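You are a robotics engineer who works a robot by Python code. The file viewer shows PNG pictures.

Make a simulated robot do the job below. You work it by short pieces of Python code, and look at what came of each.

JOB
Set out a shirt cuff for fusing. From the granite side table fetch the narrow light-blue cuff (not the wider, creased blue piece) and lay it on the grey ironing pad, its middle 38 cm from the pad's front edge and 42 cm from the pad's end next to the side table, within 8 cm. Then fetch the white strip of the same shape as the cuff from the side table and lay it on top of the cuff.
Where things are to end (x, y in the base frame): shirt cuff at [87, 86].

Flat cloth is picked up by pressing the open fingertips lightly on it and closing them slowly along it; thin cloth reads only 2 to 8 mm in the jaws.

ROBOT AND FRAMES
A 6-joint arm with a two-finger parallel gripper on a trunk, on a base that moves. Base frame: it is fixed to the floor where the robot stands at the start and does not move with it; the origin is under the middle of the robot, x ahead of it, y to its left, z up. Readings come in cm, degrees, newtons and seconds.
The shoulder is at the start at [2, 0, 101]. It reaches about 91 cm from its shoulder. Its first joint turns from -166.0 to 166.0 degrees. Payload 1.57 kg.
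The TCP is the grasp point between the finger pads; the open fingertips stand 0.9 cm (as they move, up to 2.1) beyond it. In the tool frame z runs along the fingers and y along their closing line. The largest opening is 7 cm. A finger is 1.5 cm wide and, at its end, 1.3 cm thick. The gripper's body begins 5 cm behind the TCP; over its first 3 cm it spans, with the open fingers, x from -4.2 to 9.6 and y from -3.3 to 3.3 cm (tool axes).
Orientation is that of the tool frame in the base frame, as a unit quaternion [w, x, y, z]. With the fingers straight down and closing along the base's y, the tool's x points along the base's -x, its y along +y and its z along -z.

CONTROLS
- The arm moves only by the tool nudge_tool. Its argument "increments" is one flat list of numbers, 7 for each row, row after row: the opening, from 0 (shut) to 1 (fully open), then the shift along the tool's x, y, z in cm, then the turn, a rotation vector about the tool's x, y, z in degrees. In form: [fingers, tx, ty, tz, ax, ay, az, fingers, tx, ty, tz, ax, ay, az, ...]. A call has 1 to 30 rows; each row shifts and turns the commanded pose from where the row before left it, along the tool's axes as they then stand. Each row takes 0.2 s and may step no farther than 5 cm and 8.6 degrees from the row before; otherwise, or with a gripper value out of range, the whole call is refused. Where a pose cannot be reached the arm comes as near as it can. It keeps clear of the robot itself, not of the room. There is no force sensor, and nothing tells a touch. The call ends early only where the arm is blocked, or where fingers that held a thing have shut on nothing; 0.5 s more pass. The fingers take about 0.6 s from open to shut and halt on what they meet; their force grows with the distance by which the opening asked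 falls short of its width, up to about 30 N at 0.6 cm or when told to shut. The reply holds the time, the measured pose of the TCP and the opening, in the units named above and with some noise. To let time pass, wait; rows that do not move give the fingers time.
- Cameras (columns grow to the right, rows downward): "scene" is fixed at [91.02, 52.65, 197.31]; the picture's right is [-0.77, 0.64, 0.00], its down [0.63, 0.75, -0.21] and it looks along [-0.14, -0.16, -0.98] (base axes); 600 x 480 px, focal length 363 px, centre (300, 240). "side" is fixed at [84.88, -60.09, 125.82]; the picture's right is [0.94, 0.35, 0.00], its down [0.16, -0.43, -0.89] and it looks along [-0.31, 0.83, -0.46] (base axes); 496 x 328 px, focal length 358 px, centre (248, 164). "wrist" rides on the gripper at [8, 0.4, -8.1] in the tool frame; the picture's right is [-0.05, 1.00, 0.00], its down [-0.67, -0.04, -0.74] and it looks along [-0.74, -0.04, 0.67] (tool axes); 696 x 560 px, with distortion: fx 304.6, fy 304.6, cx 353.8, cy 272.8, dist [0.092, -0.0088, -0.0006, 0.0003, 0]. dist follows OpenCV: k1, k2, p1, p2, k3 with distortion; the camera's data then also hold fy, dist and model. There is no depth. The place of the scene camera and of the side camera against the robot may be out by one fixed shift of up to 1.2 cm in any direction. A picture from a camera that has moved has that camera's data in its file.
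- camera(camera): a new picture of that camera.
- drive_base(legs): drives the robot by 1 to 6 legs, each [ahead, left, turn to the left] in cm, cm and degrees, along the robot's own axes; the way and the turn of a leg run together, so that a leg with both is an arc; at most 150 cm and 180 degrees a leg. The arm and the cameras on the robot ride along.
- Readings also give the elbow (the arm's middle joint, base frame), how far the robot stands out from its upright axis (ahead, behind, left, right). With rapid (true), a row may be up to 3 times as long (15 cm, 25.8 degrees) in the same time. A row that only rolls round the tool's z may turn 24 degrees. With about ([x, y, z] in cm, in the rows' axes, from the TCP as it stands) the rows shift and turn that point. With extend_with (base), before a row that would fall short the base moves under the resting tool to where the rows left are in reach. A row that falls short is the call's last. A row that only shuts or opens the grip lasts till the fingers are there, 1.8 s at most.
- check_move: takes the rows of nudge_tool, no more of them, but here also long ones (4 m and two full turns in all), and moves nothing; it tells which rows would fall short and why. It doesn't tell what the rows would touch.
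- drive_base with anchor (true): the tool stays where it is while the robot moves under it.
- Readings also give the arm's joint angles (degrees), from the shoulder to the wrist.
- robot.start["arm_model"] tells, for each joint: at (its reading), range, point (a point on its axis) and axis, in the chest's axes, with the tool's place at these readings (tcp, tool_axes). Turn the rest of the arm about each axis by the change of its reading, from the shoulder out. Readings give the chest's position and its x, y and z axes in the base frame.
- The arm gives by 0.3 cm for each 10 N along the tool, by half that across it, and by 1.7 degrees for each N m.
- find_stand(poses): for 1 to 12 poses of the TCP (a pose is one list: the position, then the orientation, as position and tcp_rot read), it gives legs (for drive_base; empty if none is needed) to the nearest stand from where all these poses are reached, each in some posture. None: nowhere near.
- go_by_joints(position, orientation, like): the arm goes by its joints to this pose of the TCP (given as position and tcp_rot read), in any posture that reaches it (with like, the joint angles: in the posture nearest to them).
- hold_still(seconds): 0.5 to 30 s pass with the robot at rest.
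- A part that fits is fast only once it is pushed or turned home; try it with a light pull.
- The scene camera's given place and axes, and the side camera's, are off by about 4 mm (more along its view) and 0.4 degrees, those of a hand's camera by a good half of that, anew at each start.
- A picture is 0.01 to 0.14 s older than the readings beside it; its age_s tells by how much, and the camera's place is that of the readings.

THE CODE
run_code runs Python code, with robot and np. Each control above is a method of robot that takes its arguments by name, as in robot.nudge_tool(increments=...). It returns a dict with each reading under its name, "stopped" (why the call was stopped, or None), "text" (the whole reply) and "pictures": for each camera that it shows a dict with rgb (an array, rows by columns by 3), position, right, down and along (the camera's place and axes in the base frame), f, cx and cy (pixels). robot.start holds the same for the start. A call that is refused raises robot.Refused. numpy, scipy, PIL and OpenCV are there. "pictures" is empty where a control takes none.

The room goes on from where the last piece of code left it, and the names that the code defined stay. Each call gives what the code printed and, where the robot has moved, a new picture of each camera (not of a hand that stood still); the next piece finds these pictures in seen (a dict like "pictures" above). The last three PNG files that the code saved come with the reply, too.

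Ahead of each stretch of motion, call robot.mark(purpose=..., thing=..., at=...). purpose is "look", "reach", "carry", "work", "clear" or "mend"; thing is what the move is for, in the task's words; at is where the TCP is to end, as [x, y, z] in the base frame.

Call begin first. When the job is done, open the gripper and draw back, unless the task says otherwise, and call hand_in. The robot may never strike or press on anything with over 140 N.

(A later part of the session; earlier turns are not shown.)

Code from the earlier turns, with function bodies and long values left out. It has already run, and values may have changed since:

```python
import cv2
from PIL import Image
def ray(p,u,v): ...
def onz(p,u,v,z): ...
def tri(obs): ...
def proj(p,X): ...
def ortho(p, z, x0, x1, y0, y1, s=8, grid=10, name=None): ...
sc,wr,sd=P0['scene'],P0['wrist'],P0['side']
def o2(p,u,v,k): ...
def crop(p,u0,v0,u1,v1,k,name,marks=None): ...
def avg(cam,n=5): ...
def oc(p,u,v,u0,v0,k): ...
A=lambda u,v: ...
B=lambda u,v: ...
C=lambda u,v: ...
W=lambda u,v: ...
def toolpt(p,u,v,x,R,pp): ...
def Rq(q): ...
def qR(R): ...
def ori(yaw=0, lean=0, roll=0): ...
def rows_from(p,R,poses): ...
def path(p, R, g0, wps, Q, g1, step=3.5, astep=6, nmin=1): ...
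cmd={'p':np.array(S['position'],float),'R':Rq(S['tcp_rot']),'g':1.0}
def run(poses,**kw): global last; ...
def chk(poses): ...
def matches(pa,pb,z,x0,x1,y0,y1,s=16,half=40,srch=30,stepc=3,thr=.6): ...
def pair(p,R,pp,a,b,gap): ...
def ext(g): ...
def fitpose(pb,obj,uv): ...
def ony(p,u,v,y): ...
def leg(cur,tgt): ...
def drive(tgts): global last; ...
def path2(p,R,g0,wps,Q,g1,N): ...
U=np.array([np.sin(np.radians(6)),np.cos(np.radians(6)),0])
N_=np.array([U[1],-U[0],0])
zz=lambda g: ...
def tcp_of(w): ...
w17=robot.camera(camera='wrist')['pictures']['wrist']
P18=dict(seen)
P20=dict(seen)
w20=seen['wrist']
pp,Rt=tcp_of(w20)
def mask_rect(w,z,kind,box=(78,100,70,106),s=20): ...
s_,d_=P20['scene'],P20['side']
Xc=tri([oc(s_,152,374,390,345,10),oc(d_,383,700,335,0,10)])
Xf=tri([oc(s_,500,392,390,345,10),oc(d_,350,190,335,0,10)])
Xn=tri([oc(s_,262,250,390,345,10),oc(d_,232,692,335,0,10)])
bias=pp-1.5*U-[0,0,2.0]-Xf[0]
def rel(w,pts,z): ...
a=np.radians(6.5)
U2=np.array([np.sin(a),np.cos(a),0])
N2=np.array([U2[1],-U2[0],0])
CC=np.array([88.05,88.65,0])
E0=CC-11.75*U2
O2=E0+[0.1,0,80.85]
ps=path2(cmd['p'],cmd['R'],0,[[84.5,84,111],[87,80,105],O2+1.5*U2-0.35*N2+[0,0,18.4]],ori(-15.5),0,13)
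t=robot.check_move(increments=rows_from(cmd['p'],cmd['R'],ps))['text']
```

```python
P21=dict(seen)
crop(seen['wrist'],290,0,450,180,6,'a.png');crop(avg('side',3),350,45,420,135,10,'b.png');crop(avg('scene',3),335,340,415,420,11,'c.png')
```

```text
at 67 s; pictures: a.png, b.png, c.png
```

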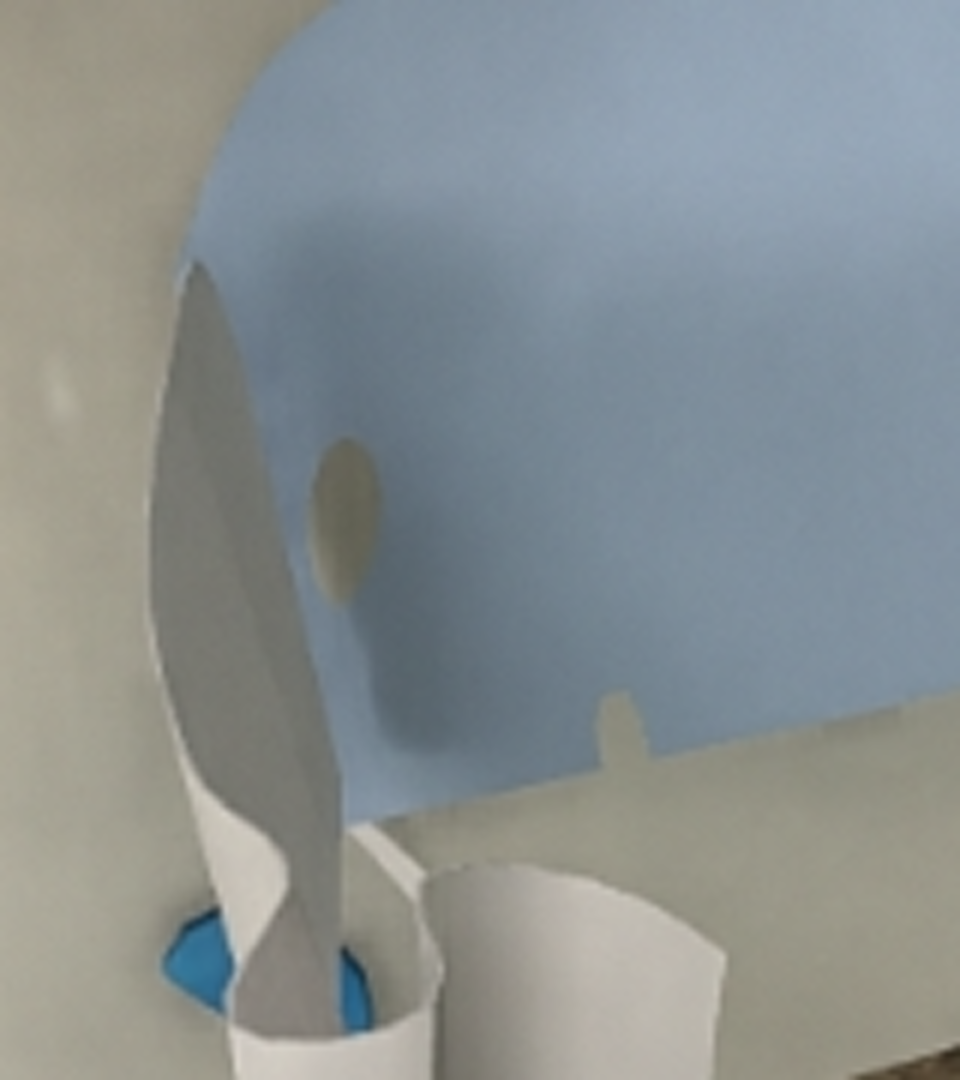

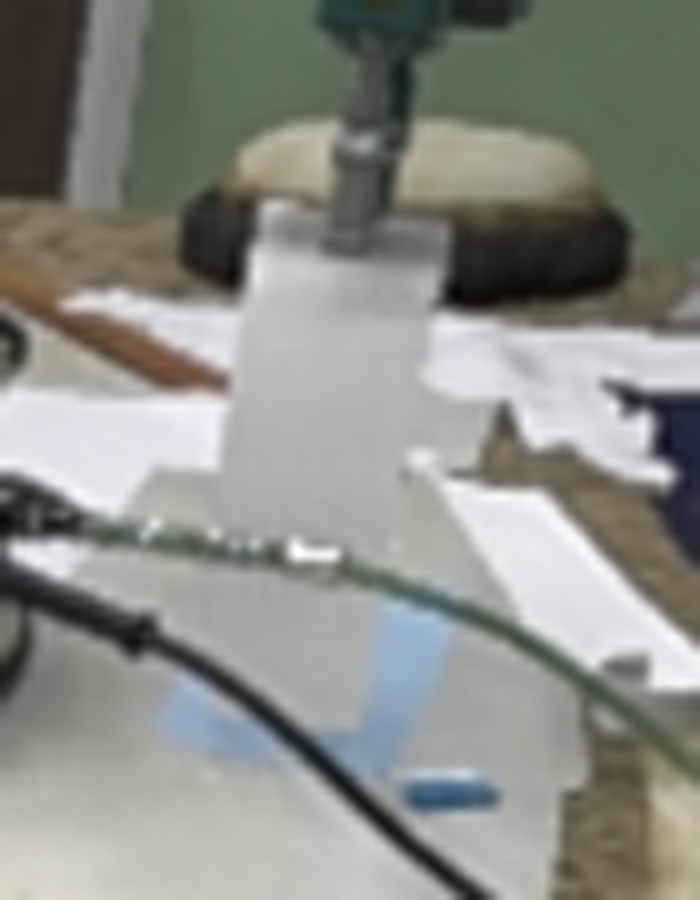

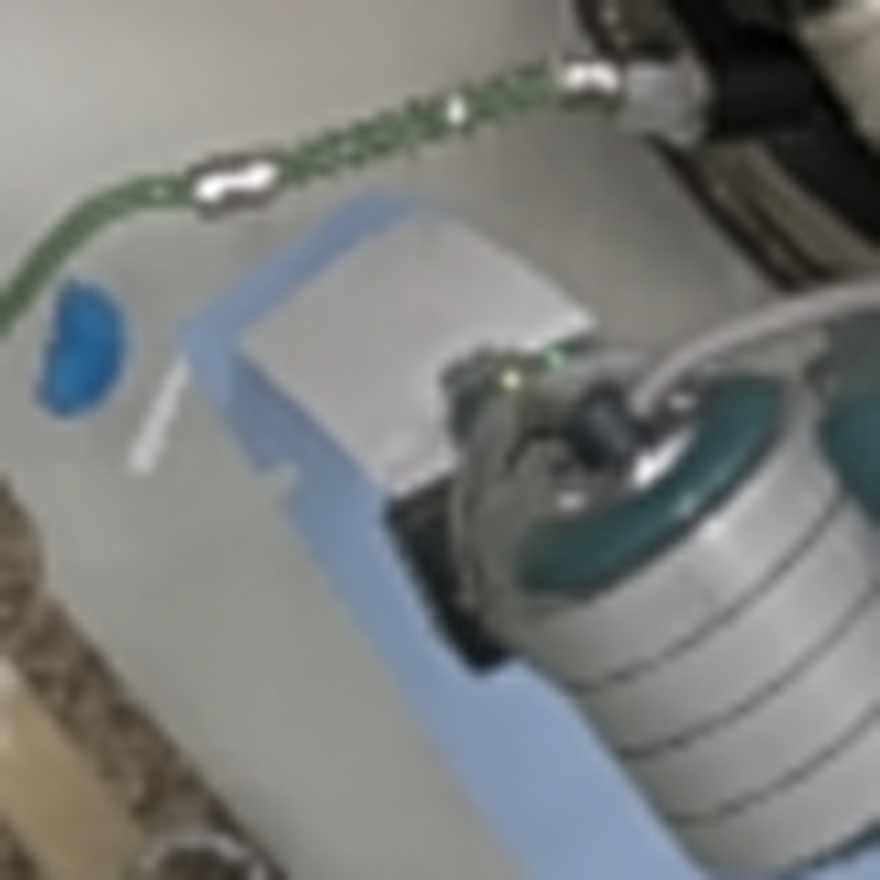

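```python
dh=[(1.45,17.8),(1.6,17.35),(2.6,16.95),(3.9,16.1),(5.2,15.0),(6.5,13.8),(7.9,12.5),(9.3,11.1),(10.7,9.7),(12.0,8.3),(13.2,6.9),(14.2,5.7)]
r22=run([(0,O2+U2*d-N2*0.35*(h-5.7)/12.7+[0,0,h+0.05],ori(-15.5)) for d,h in dh])
w22=robot.camera(camera='wrist')['pictures']['wrist'];ortho(w22,78.8,78,100,70,106,30,5,'a.png');
```

```text
time_s: 70.4
position: [88.31, 90.93, 86.49]
tcp_rot: [0.001, 0.134, 0.991, -0.004]
finger_gap: 0.85
joint angles: [5.0, 59.1, 0.0, 53.9, -0.4, 67.0, 22.9]
elbow: [53.93, 86.69, 116.26]
joints allow a turn about the tool's z of: [150.0, -190.0]
robot x, y, heading: [19.52, 82.03, 12.3]
stands out: [73.8, 37.0, 31.9, 33.1]
chest position: [19.39, 82.06, 100.89]
chest axes: [[0.9769, 0.2139, -0.0019], [-0.2139, 0.9769, -0.0005], [0.0018, 0.0009, 1.0]]
cmd [88.43 91.08 86.6 ] [0.    0.135 0.991 0.   ] stopped None
at 70 s; pictures: scene, wrist, side, a.png
```

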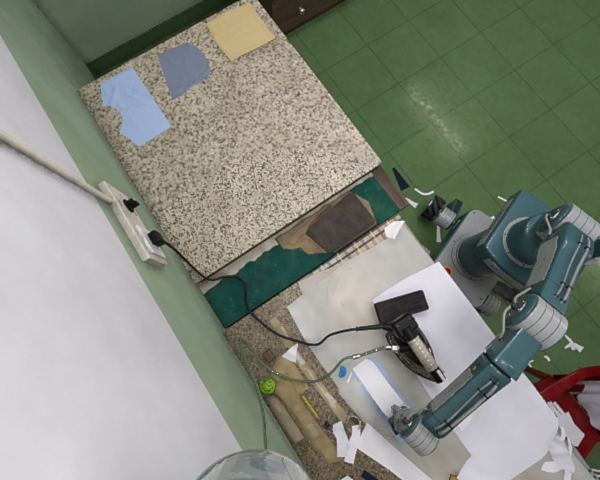

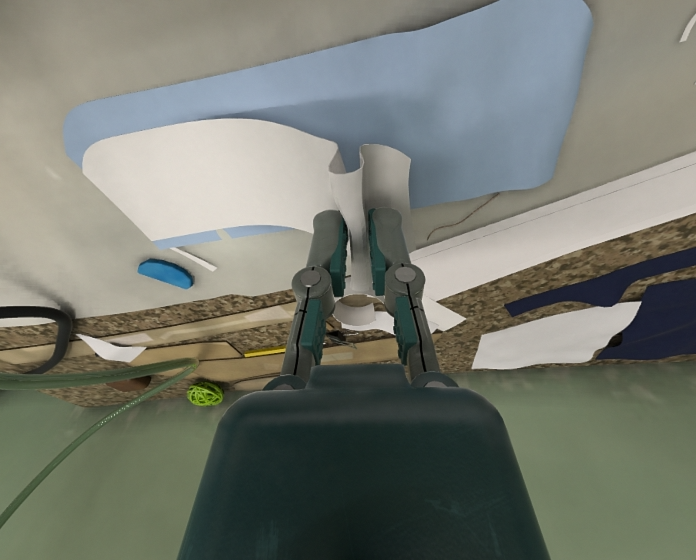

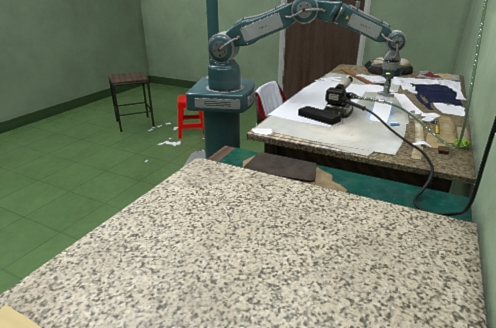

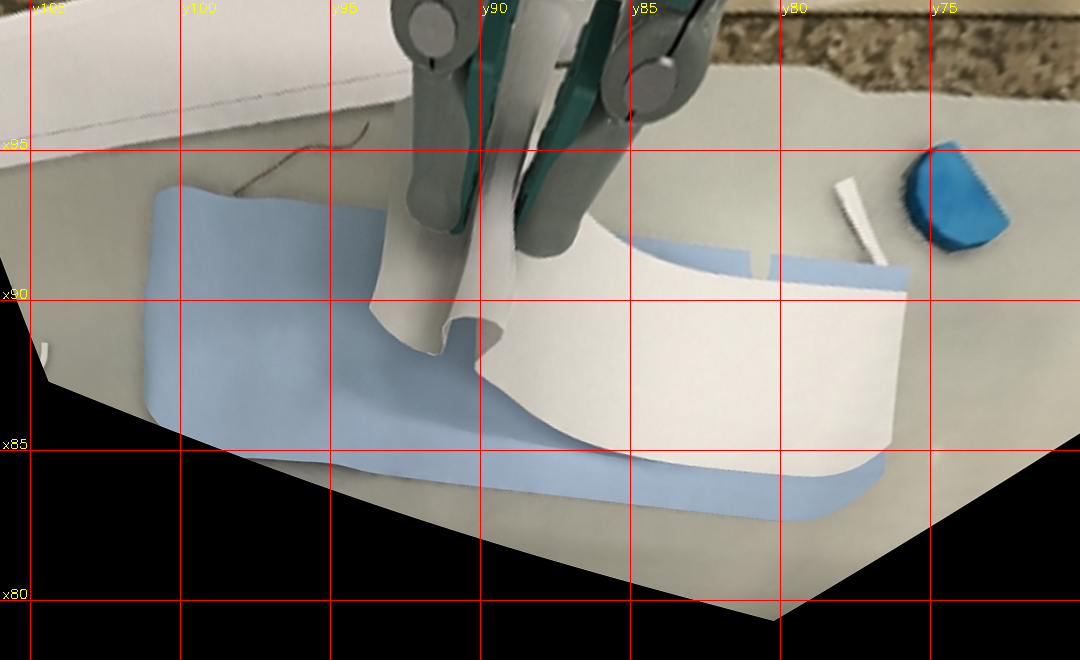

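```python
P22=dict(seen)
dhy=[(15.2,4.8,-15),(16.1,3.7,-14.2),(16.8,2.6,-13),(17.2,1.7,-11.8)]
r23=run([(0,O2+U2*d-N2*0.15*(5.7-h)/4+[0,0,h+0.05],ori(y)) for d,h,y in dhy])
w23=robot.camera(camera='wrist')['pictures']['wrist'];ortho(w23,78.8,78,100,70,106,30,5,'a.png');
```

```text
time_s: 71.7
position: [88.44, 93.93, 82.42]
tcp_rot: [-0.003, 0.105, 0.994, -0.002]
finger_gap: 0.85
joint angles: [2.6, 63.7, 0.0, 51.4, 0.0, 65.1, 21.8]
elbow: [54.96, 88.45, 113.71]
joints allow a turn about the tool's z of: [150.0, -190.0]
robot x, y, heading: [19.52, 82.03, 12.3]
stands out: [74.7, 37.0, 31.9, 33.1]
chest position: [19.45, 82.08, 100.93]
chest axes: [[0.9769, 0.2138, -0.002], [-0.2138, 0.9769, -0.0006], [0.0018, 0.001, 1.0]]
cmd [88.62 94.08 82.6 ] [0.    0.103 0.995 0.   ] stopped None
at 72 s; pictures: scene, wrist, side, a.png
```

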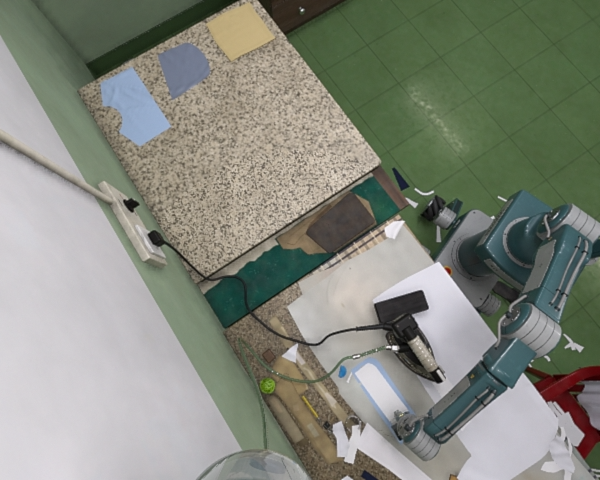

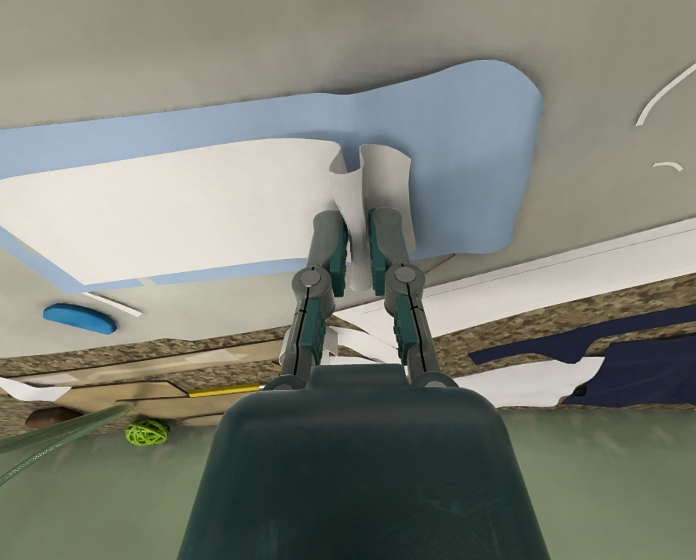

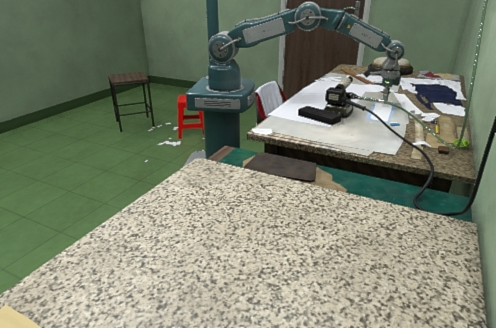

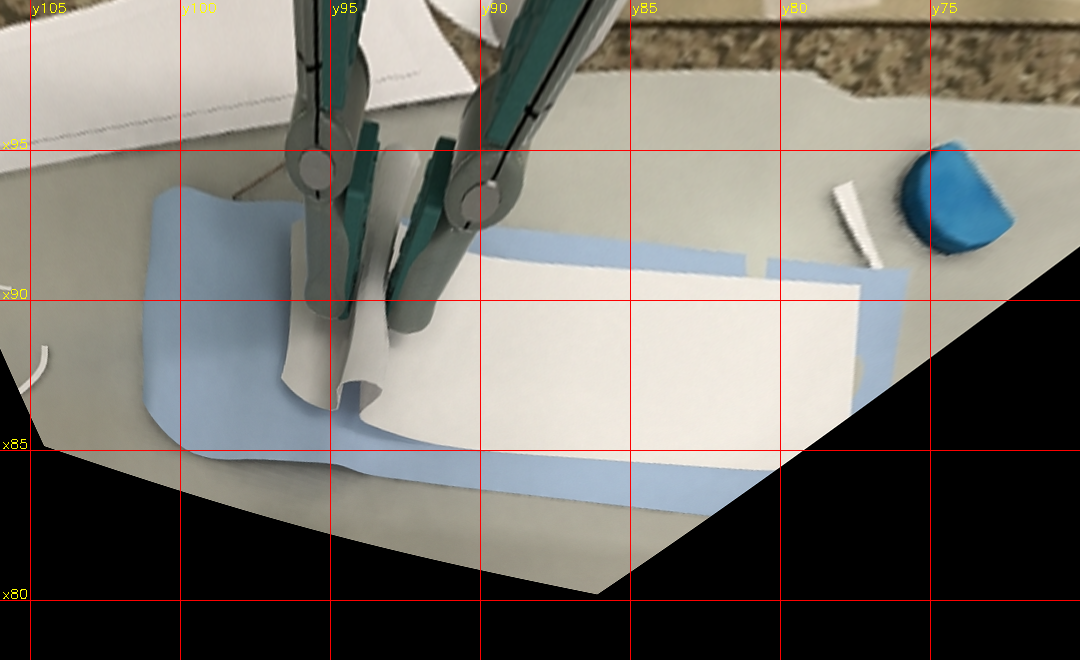

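```python
P23=dict(seen)
r24=run([(0,O2+U2*d+N2*n+[0,0,h],ori(y)) for d,n,h,y in [(17.15,0.0,1.15,-12),(17.05,0.15,0.6,-12),(16.95,0.2,0.15,-12)]])
w24=robot.camera(camera='wrist')['pictures']['wrist'];print(w24['position']);ortho(w24,78.8,78,100,70,106,30,5,'a.png');
```

```text
time_s: 72.8
position: [88.74, 93.62, 80.79]
tcp_rot: [-0.003, 0.105, 0.994, -0.002]
finger_gap: 0.85
joint angles: [3.0, 65.8, 0.0, 50.1, 0.0, 64.5, 21.5]
elbow: [55.37, 88.12, 112.51]
joints allow a turn about the tool's z of: [150.0, -190.0]
robot x, y, heading: [19.52, 82.03, 12.3]
stands out: [75.0, 37.0, 31.9, 33.1]
chest position: [19.45, 82.08, 100.93]
chest axes: [[0.9769, 0.2138, -0.002], [-0.2138, 0.9769, -0.0006], [0.0018, 0.001, 1.0]]
cmd [88.94 93.79 81.  ] [0.    0.105 0.995 0.   ] stopped None
[81.26 95.79 89.2 ]
at 73 s; pictures: scene, wrist, side, a.png
```

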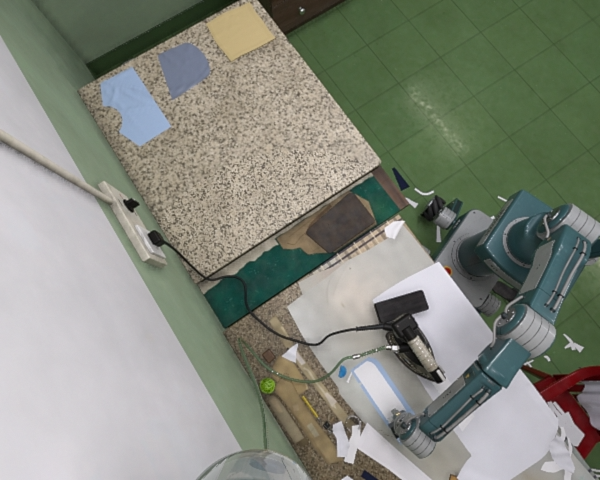

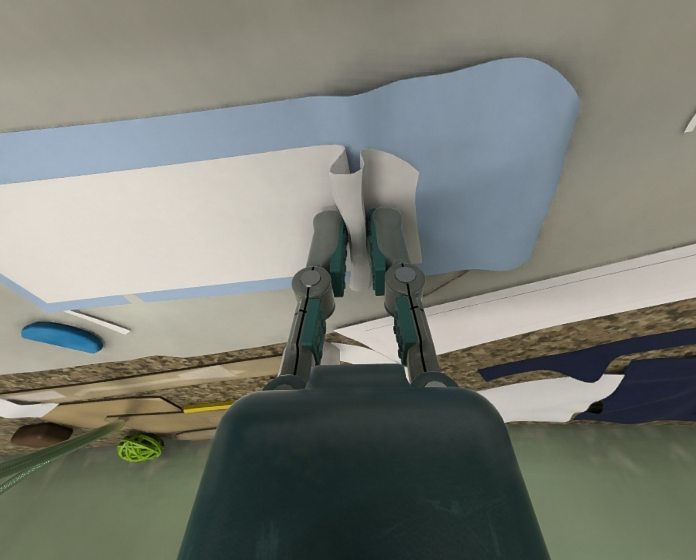

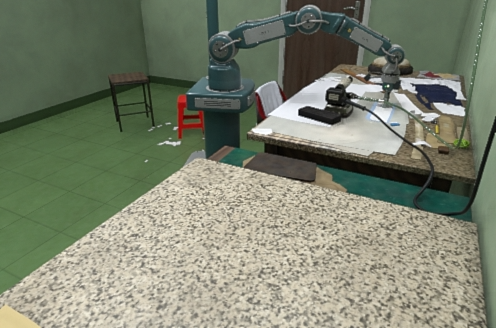

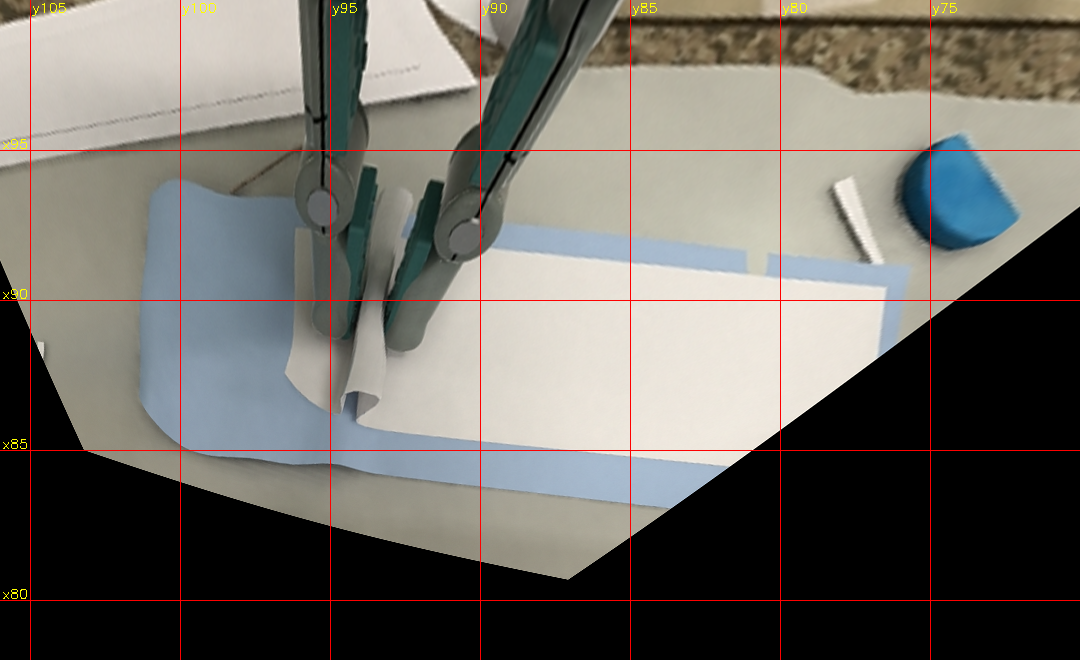

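```python
P24=dict(seen);B2=cmd['p'].copy()
r25=run([(g/7,B2+U2*(g-.85)/2+[0,0,ext(g)-ext(.85)],ori(y)) for g,y in [(1.5,-11.5),(1.5,-9.5),(2.1,-7.5)]])
w25=robot.camera(camera='wrist')['pictures']['wrist'];print(w25['position']);ortho(w25,78.8,78,100,70,106,30,5,'a.png');
```

```text
time_s: 73.8
position: [88.85, 94.29, 80.79]
tcp_rot: [-0.001, 0.063, 0.998, 0.001]
finger_gap: 2.12
joint angles: [2.5, 65.9, 0.0, 49.8, 0.2, 64.4, 17.2]
elbow: [55.37, 88.61, 112.29]
joints allow a turn about the tool's z of: [150.0, -190.0]
robot x, y, heading: [19.52, 82.03, 12.3]
stands out: [75.1, 37.0, 31.9, 33.1]
chest position: [19.45, 82.08, 100.93]
chest axes: [[0.9769, 0.2138, -0.002], [-0.2138, 0.9769, -0.0006], [0.0018, 0.001, 1.0]]
cmd [89.01 94.41 80.94] [0.    0.065 0.998 0.   ] stopped None
[81.05 95.76 89.06]
at 74 s; pictures: scene, wrist, side, a.png
```

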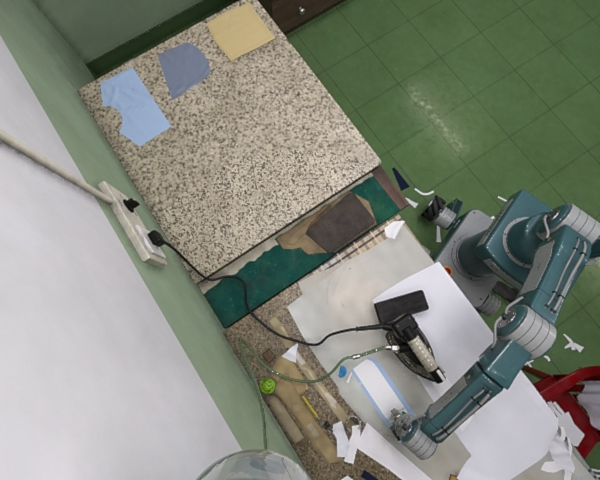

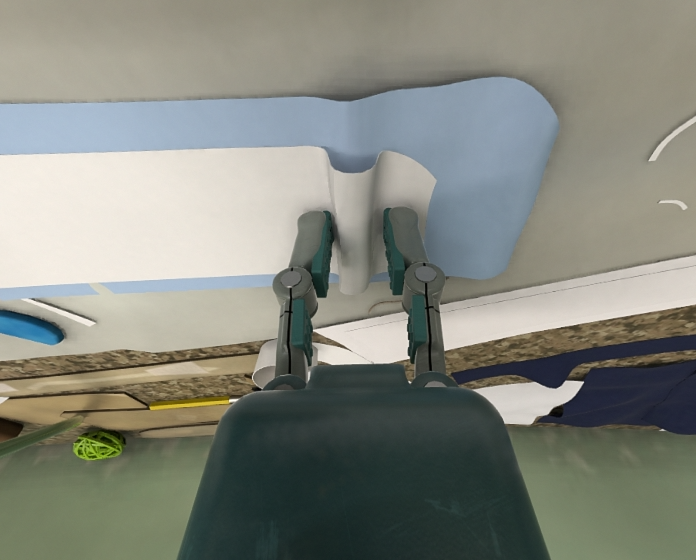

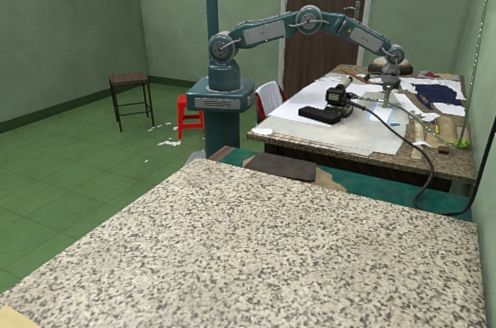

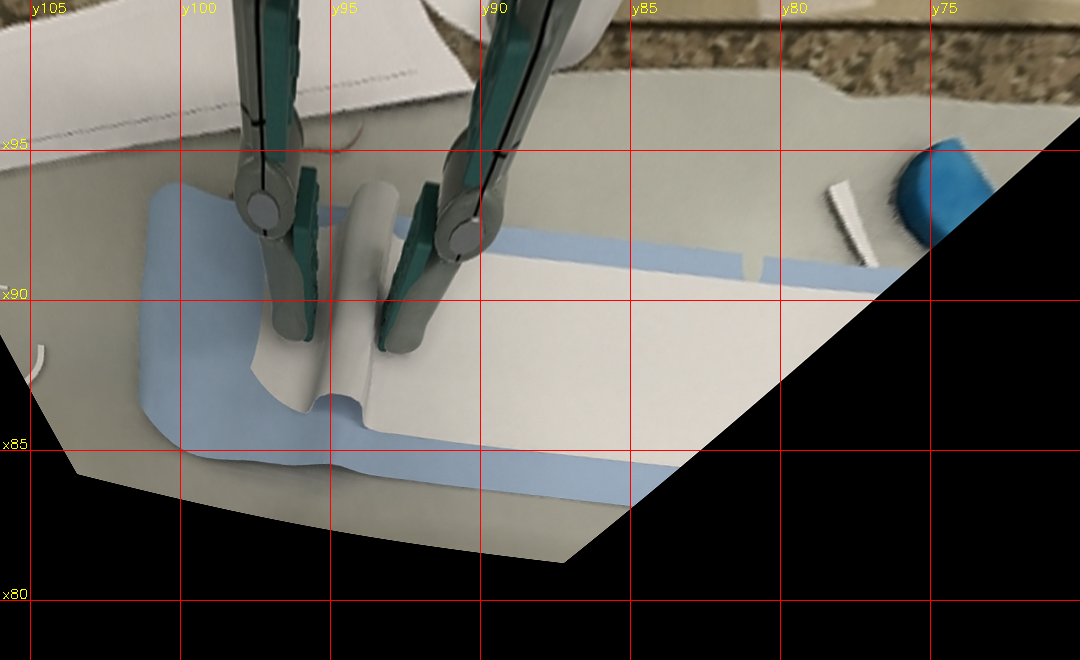

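```python
B3=cmd['p'].copy()
r26=run([(g/7,B3+U2*(g-2.1)/2+[0,0,ext(g)-ext(2.1)-0.17],ori(-7.5)) for g in [2.1,2.6,3.1,3.6,4.1,4.5,4.9,5.3]])
w26=robot.camera(camera='wrist')['pictures']['wrist'];print(w26['position']);ortho(w26,78.8,78,100,70,106,30,5,'a.png');
```

```text
time_s: 75.6
position: [89.0, 95.72, 80.12]
tcp_rot: [-0.002, 0.065, 0.998, -0.002]
finger_gap: 5.32
joint angles: [1.2, 67.7, 0.0, 47.2, -0.3, 65.2, 18.7]
elbow: [55.45, 89.25, 111.07]
joints allow a turn about the tool's z of: [150.0, -190.0]
robot x, y, heading: [19.52, 82.03, 12.3]
stands out: [75.6, 37.0, 31.9, 33.1]
chest position: [19.44, 82.08, 100.93]
chest axes: [[0.9769, 0.2138, -0.0018], [-0.2138, 0.9769, -0.0006], [0.0017, 0.001, 1.0]]
cmd [89.19 96.   80.22] [0.    0.065 0.998 0.   ] stopped None
[81.32 97.26 88.32]
at 76 s; pictures: scene, wrist, side, a.png
```

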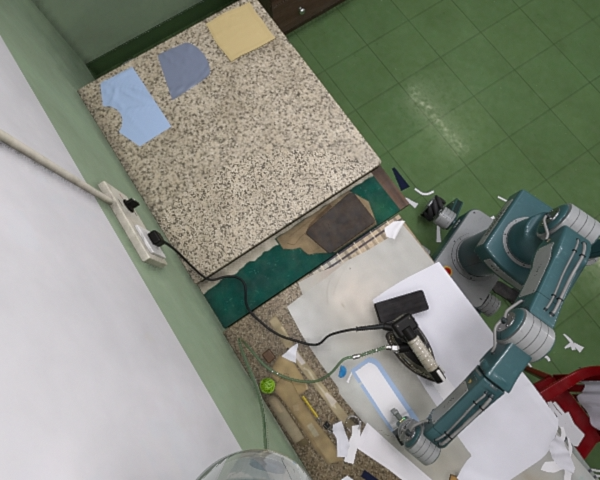

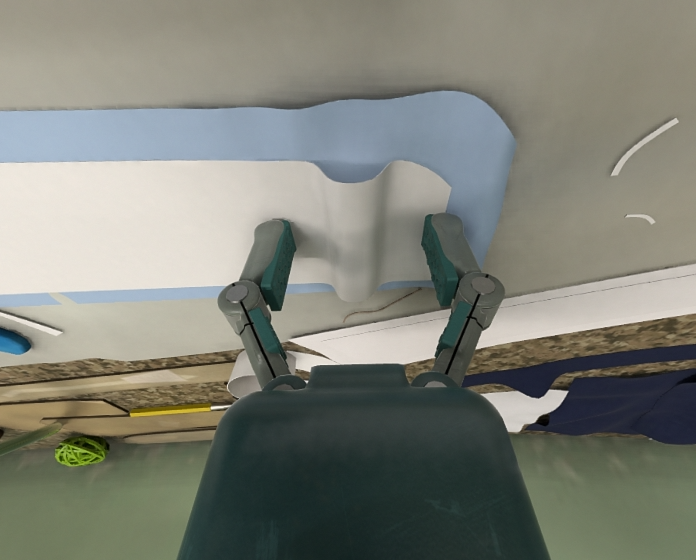

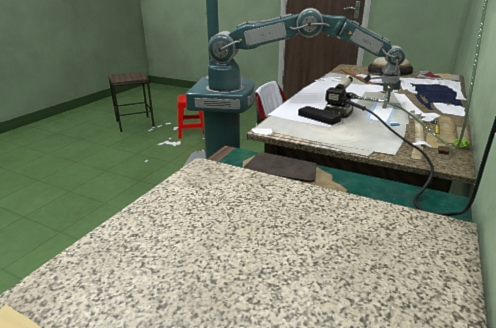

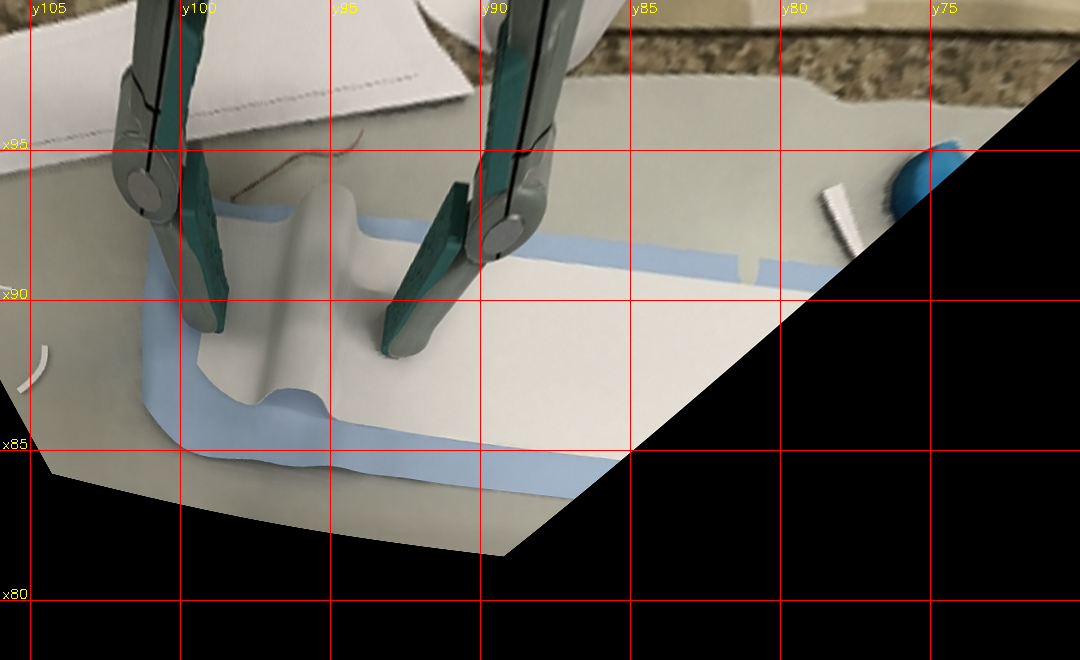

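```python
B4=cmd['p'].copy()
r27=run([(g/7,B4+U2*(g-5.3)/2+[0,0,ext(g)-ext(5.3)-0.2],ori(-7.5,0,-0.6)) for g in [5.3,5.3,5.7,6.1,6.5]])
w27=robot.camera(camera='wrist')['pictures']['wrist'];print(w27['position']);ortho(w27,78.8,78,100,70,106,30,5,'a.png');
```

```text
time_s: 76.9
position: [89.14, 96.47, 79.66]
tcp_rot: [-0.002, 0.065, 0.998, -0.007]
finger_gap: 6.56
joint angles: [0.6, 69.0, 0.0, 45.5, -0.8, 65.8, 19.5]
elbow: [55.57, 89.59, 110.1]
joints allow a turn about the tool's z of: [150.0, -190.0]
robot x, y, heading: [19.52, 82.03, 12.3]
stands out: [75.9, 37.0, 31.9, 33.1]
chest position: [19.42, 82.08, 100.93]
chest axes: [[0.9769, 0.2138, -0.0017], [-0.2138, 0.9769, -0.0006], [0.0015, 0.0009, 1.0]]
cmd [89.26 96.6  79.62] [-0.     0.065  0.998 -0.005] stopped None
[81.32 97.88 87.82]
at 77 s; pictures: scene, wrist, side, a.png
```

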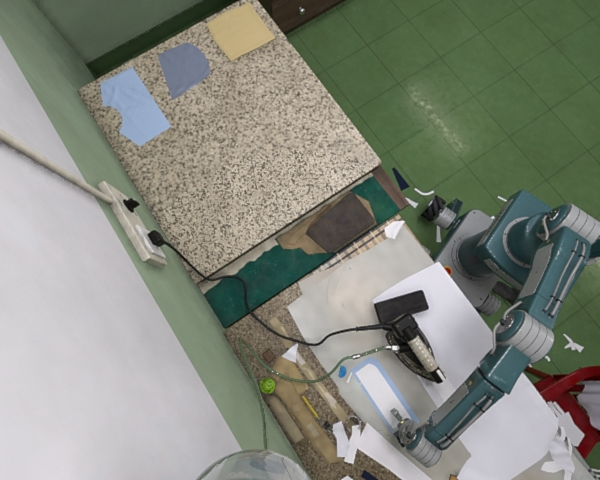

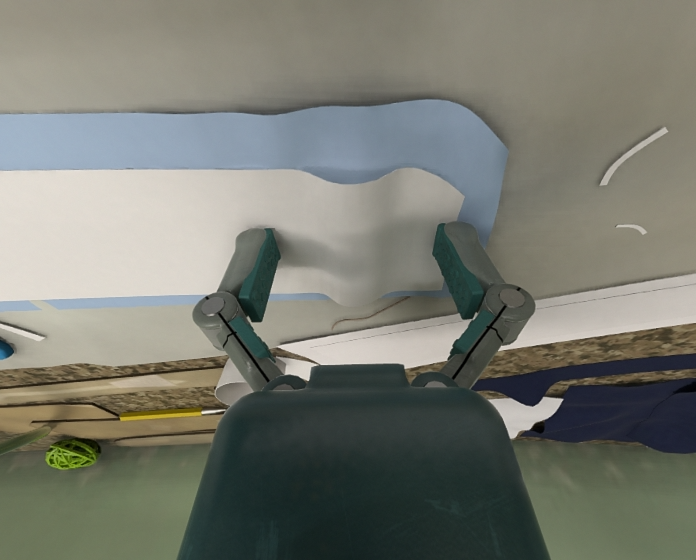

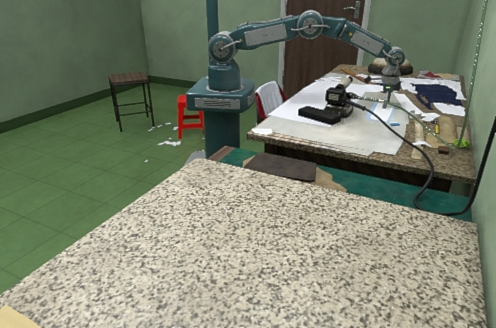

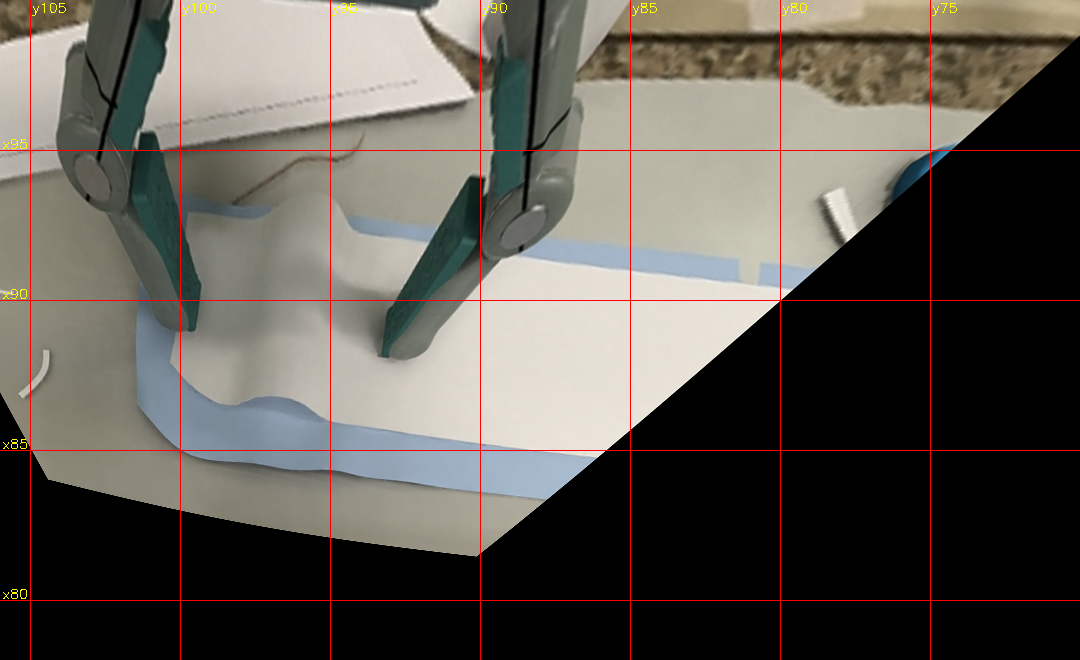

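```python
robot.mark(purpose='clear',thing='white strip',at=[78,89,103])
B5=cmd['p']+U2*0.25+[0,0,ext(7)-ext(6.5)-0.08];Q5=ori(-7.5,0,-0.6)
r28=run([(1,B5,Q5),(1,B5,Q5),(1,B5,Q5)]+[(1,B5+[0,0,h],Q5) for h in (0.5,1.5,3)])
w28=robot.camera(camera='wrist')['pictures']['wrist'];print(w28['position']);ortho(w28,78.8,78,100,70,106,30,5,'a.png');
```

```text
time_s: 78.6
position: [89.25, 96.69, 82.13]
tcp_rot: [-0.002, 0.065, 0.998, -0.008]
finger_gap: 6.93
joint angles: [0.3, 67.2, 0.0, 45.0, -0.8, 68.1, 19.7]
elbow: [55.3, 89.68, 111.47]
joints allow a turn about the tool's z of: [150.0, -190.0]
robot x, y, heading: [19.52, 82.03, 12.3]
stands out: [76.0, 37.0, 31.9, 33.1]
chest position: [19.45, 82.09, 100.93]
chest axes: [[0.9769, 0.2139, -0.002], [-0.2139, 0.9769, -0.0007], [0.0018, 0.0011, 1.0]]
cmd [89.29 96.85 82.35] [-0.     0.065  0.998 -0.005] stopped None
[81.41 98.31 90.47]
at 79 s; pictures: scene, wrist, side, a.png
```

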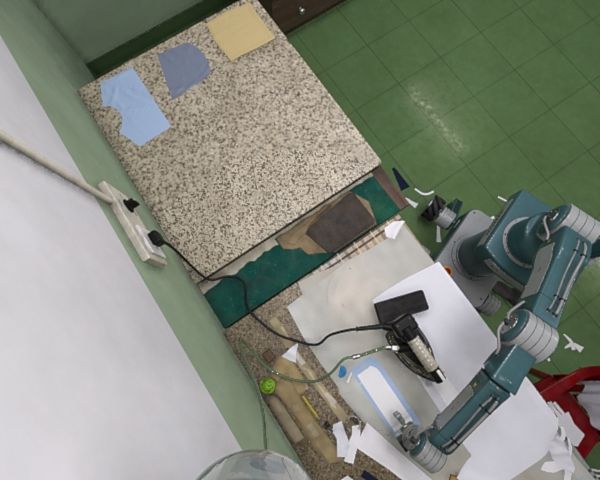

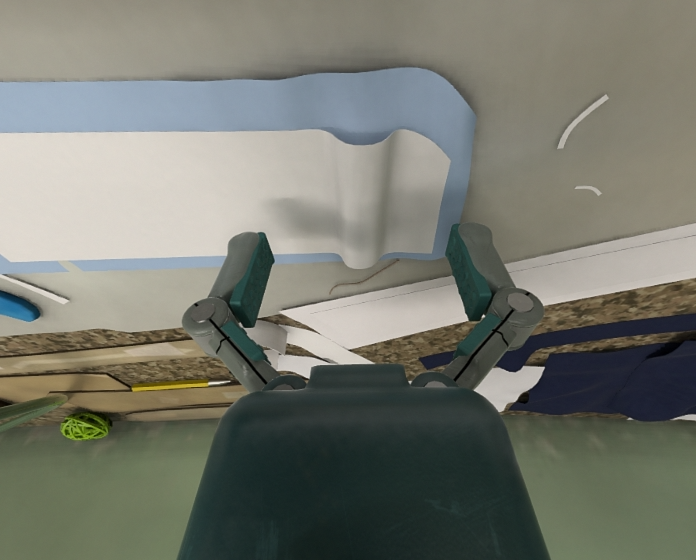

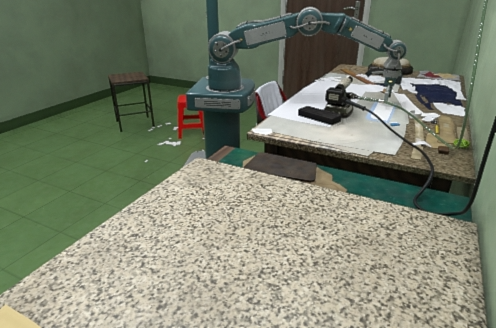

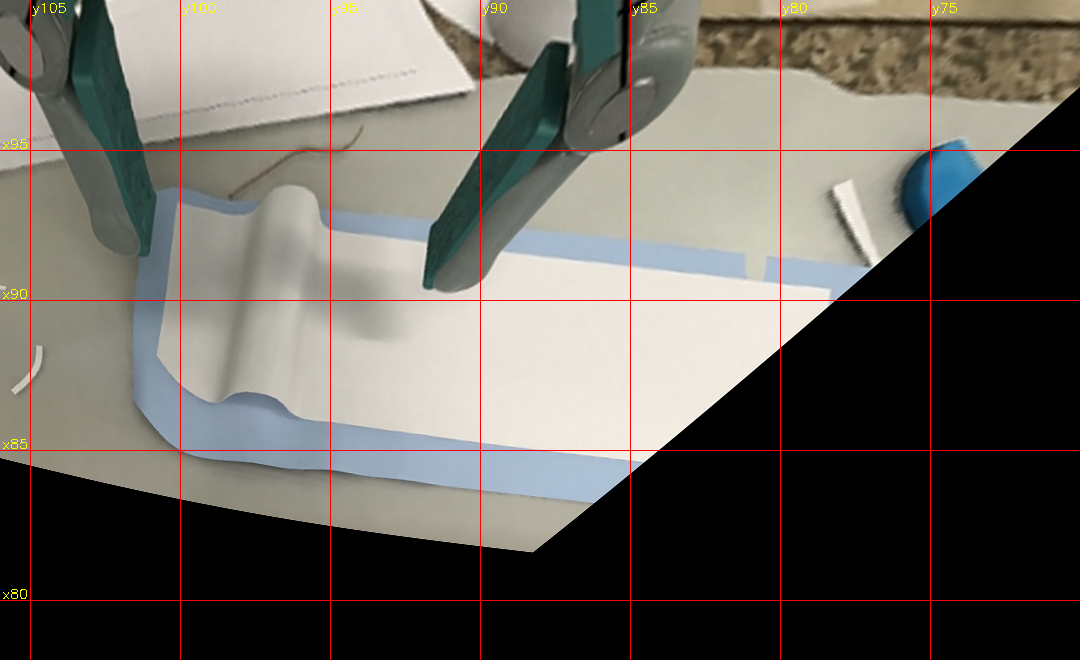

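```python
p=cmd['p'].copy()
ps=path2(p,cmd['R'],1,[p+[0,0,10],p+[-2,-1,21],[78,89,106]],ori(-6.5),1,12)
t=robot.check_move(increments=rows_from(cmd['p'],cmd['R'],ps))['text'];print(t)
if t.startswith('every row'): r29=run(ps)
w29=robot.camera(camera='wrist')['pictures']['wrist'];ortho(w29,78.75,75,105,65,112,24,5,'a.png');print(mask_rect(w29,78.7,'blue'))
s29=robot.camera(camera='scene')['pictures']['scene']
df=np.abs(cv2.GaussianBlur(s29['rgb'],(0,0),1).astype(int)-cv2.GaussianBlur(sc['rgb'],(0,0),1)).max(2)
Image.fromarray(np.clip(df*4,0,255).astype(np.uint8)).resize((1200,960)).save('b.png');crop(s29,280,280,480,470,5,'c.png')
```

```text
every row is in reach
time_s: 81.6
position: [77.98, 88.78, 106.02]
tcp_rot: [0.0, 0.056, 0.998, -0.001]
finger_gap: 6.93
joint angles: [5.9, 29.8, 0.0, 74.7, -0.1, 75.5, 12.8]
elbow: [42.21, 84.72, 130.59]
joints allow a turn about the tool's z of: [160.0, -180.0]
robot x, y, heading: [19.51, 82.03, 12.3]
stands out: [63.2, 37.0, 31.9, 33.1]
chest position: [19.4, 82.06, 100.93]
chest axes: [[0.9769, 0.2138, -0.0015], [-0.2138, 0.9769, -0.0005], [0.0014, 0.0008, 1.0]]
cmd [ 78.  89. 106.] [0.    0.057 0.998 0.   ] stopped None
((87.9345703125, 88.84101867675781), (25.549997329711914, 8.856254577636719), 83.8572769165039)
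at 82 s; pictures: scene, wrist, side, a.png, b.png, c.png
```

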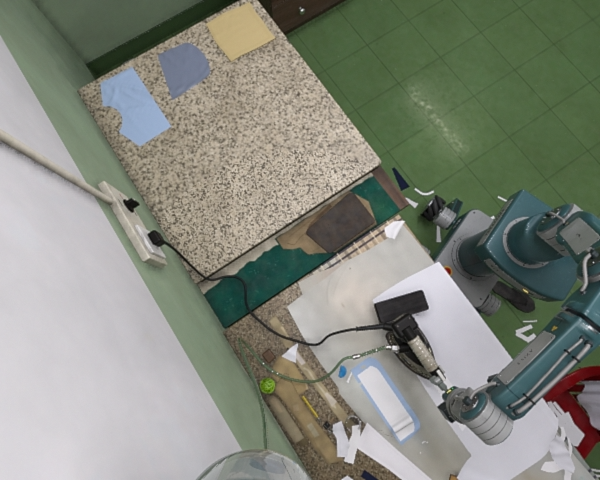

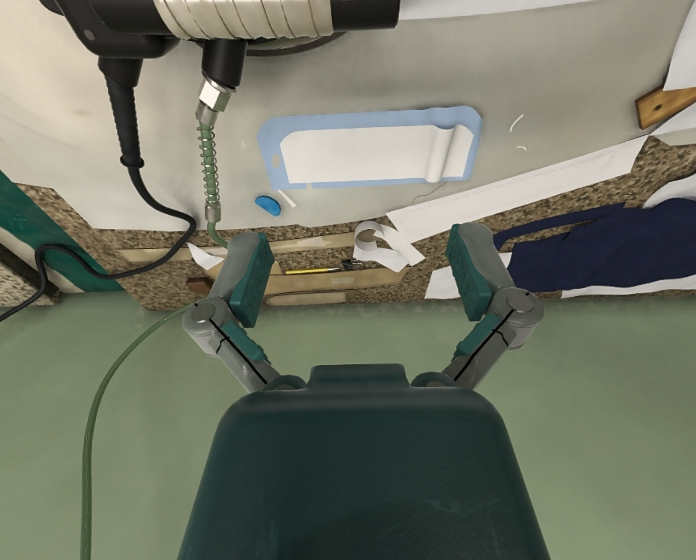

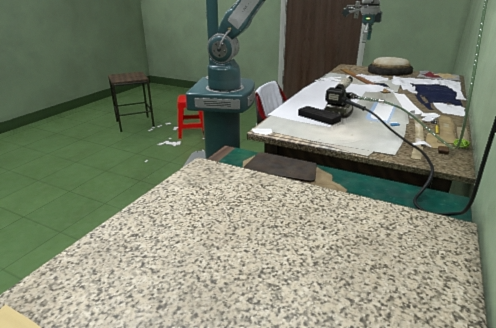

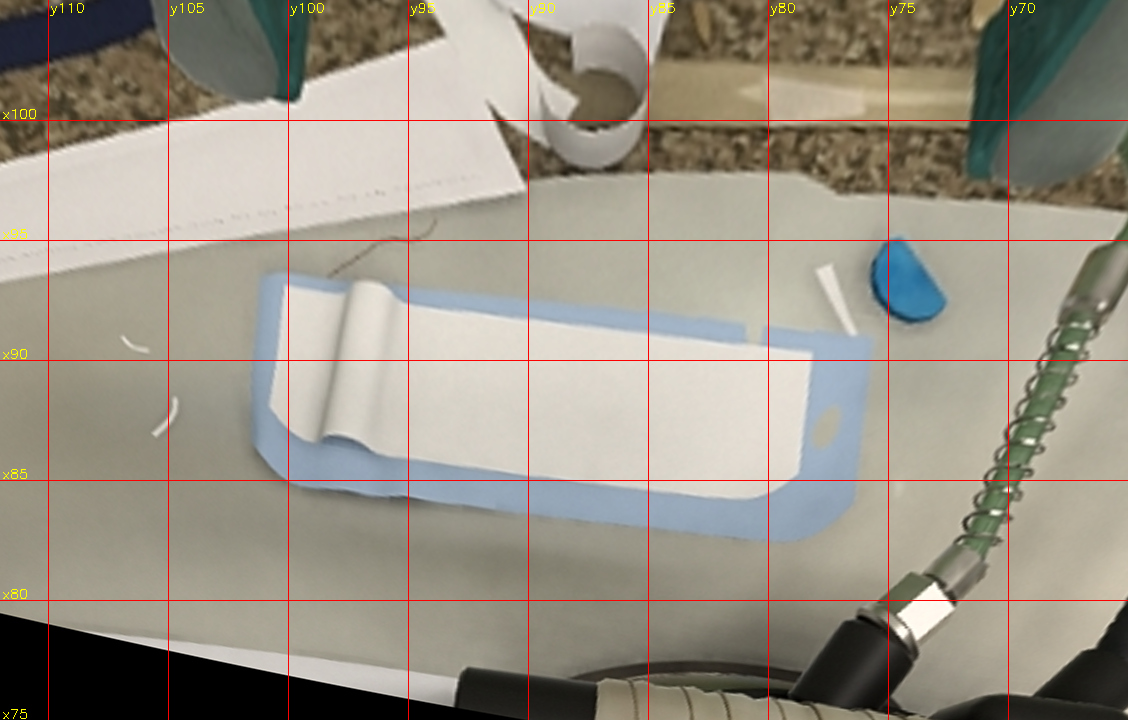

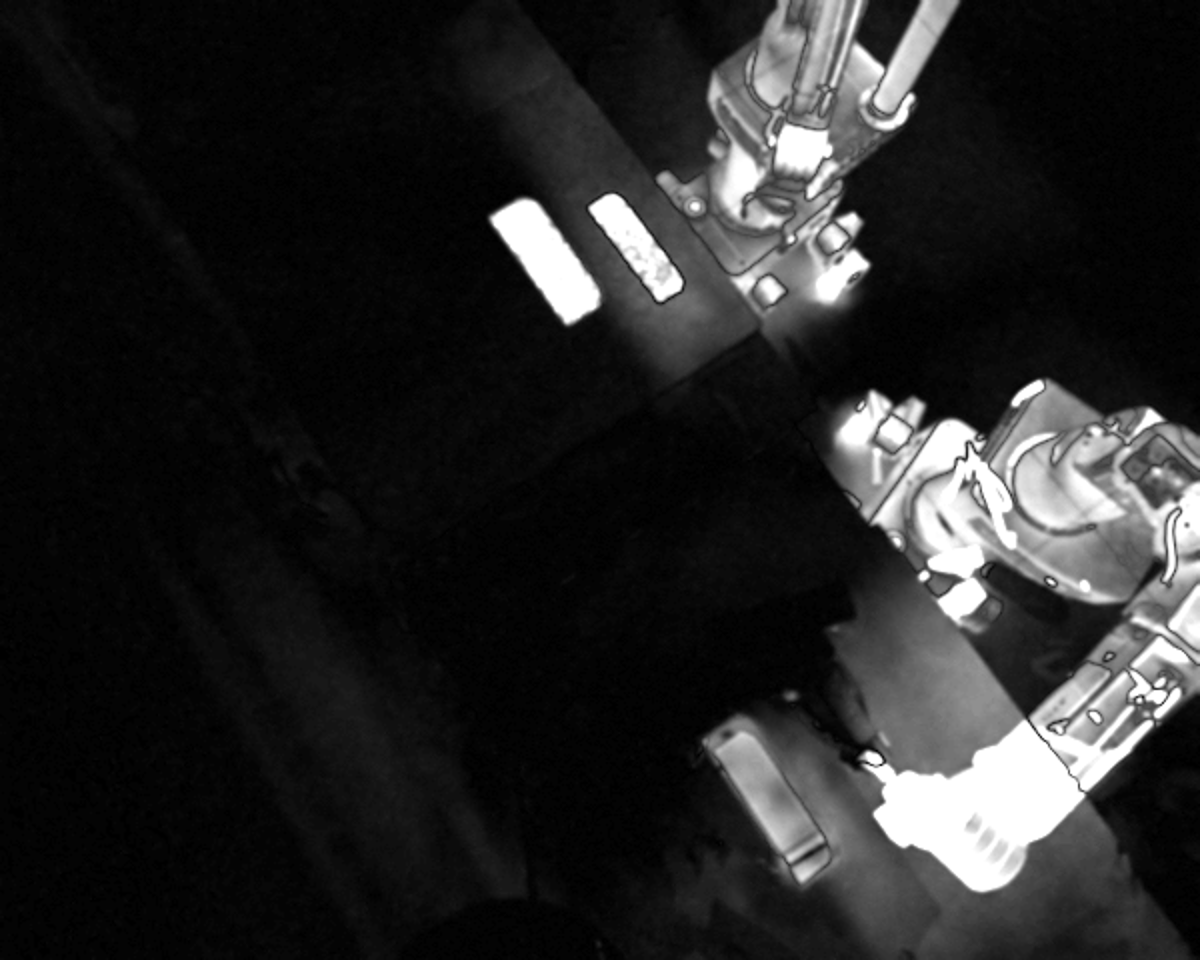

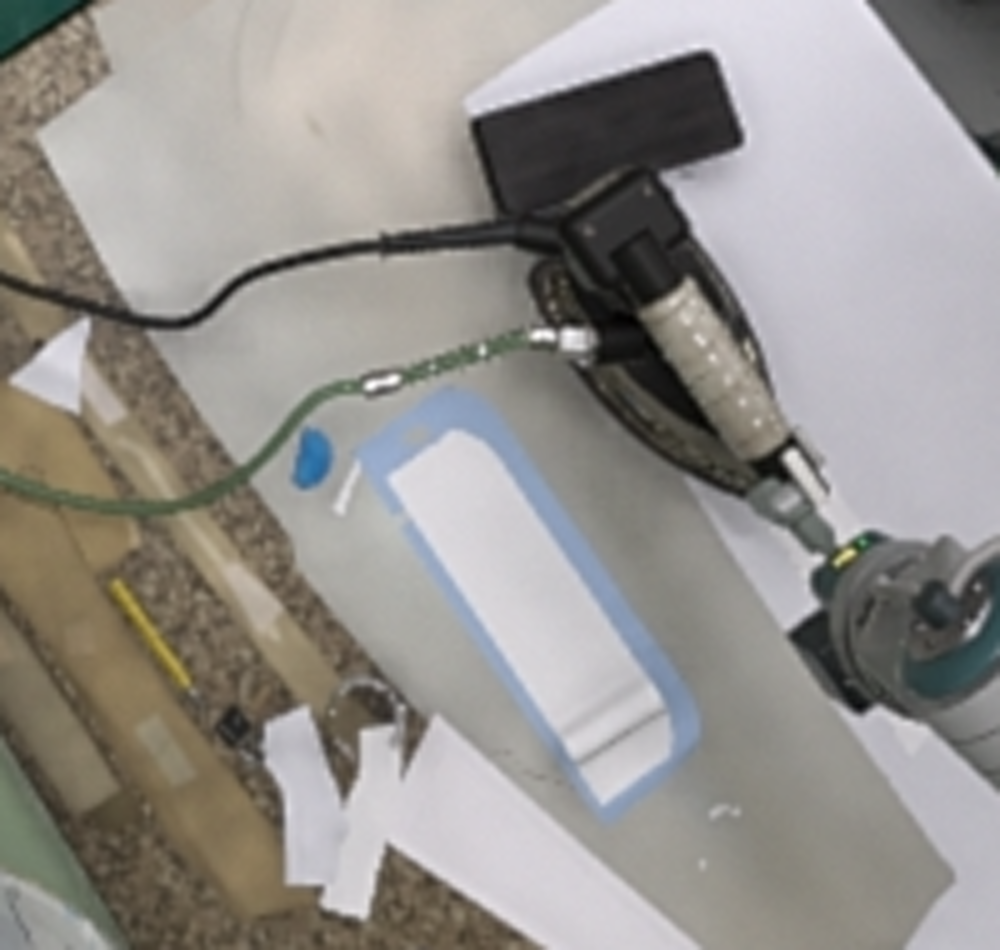

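Request:
hand_in()

```text
Handed in.
```

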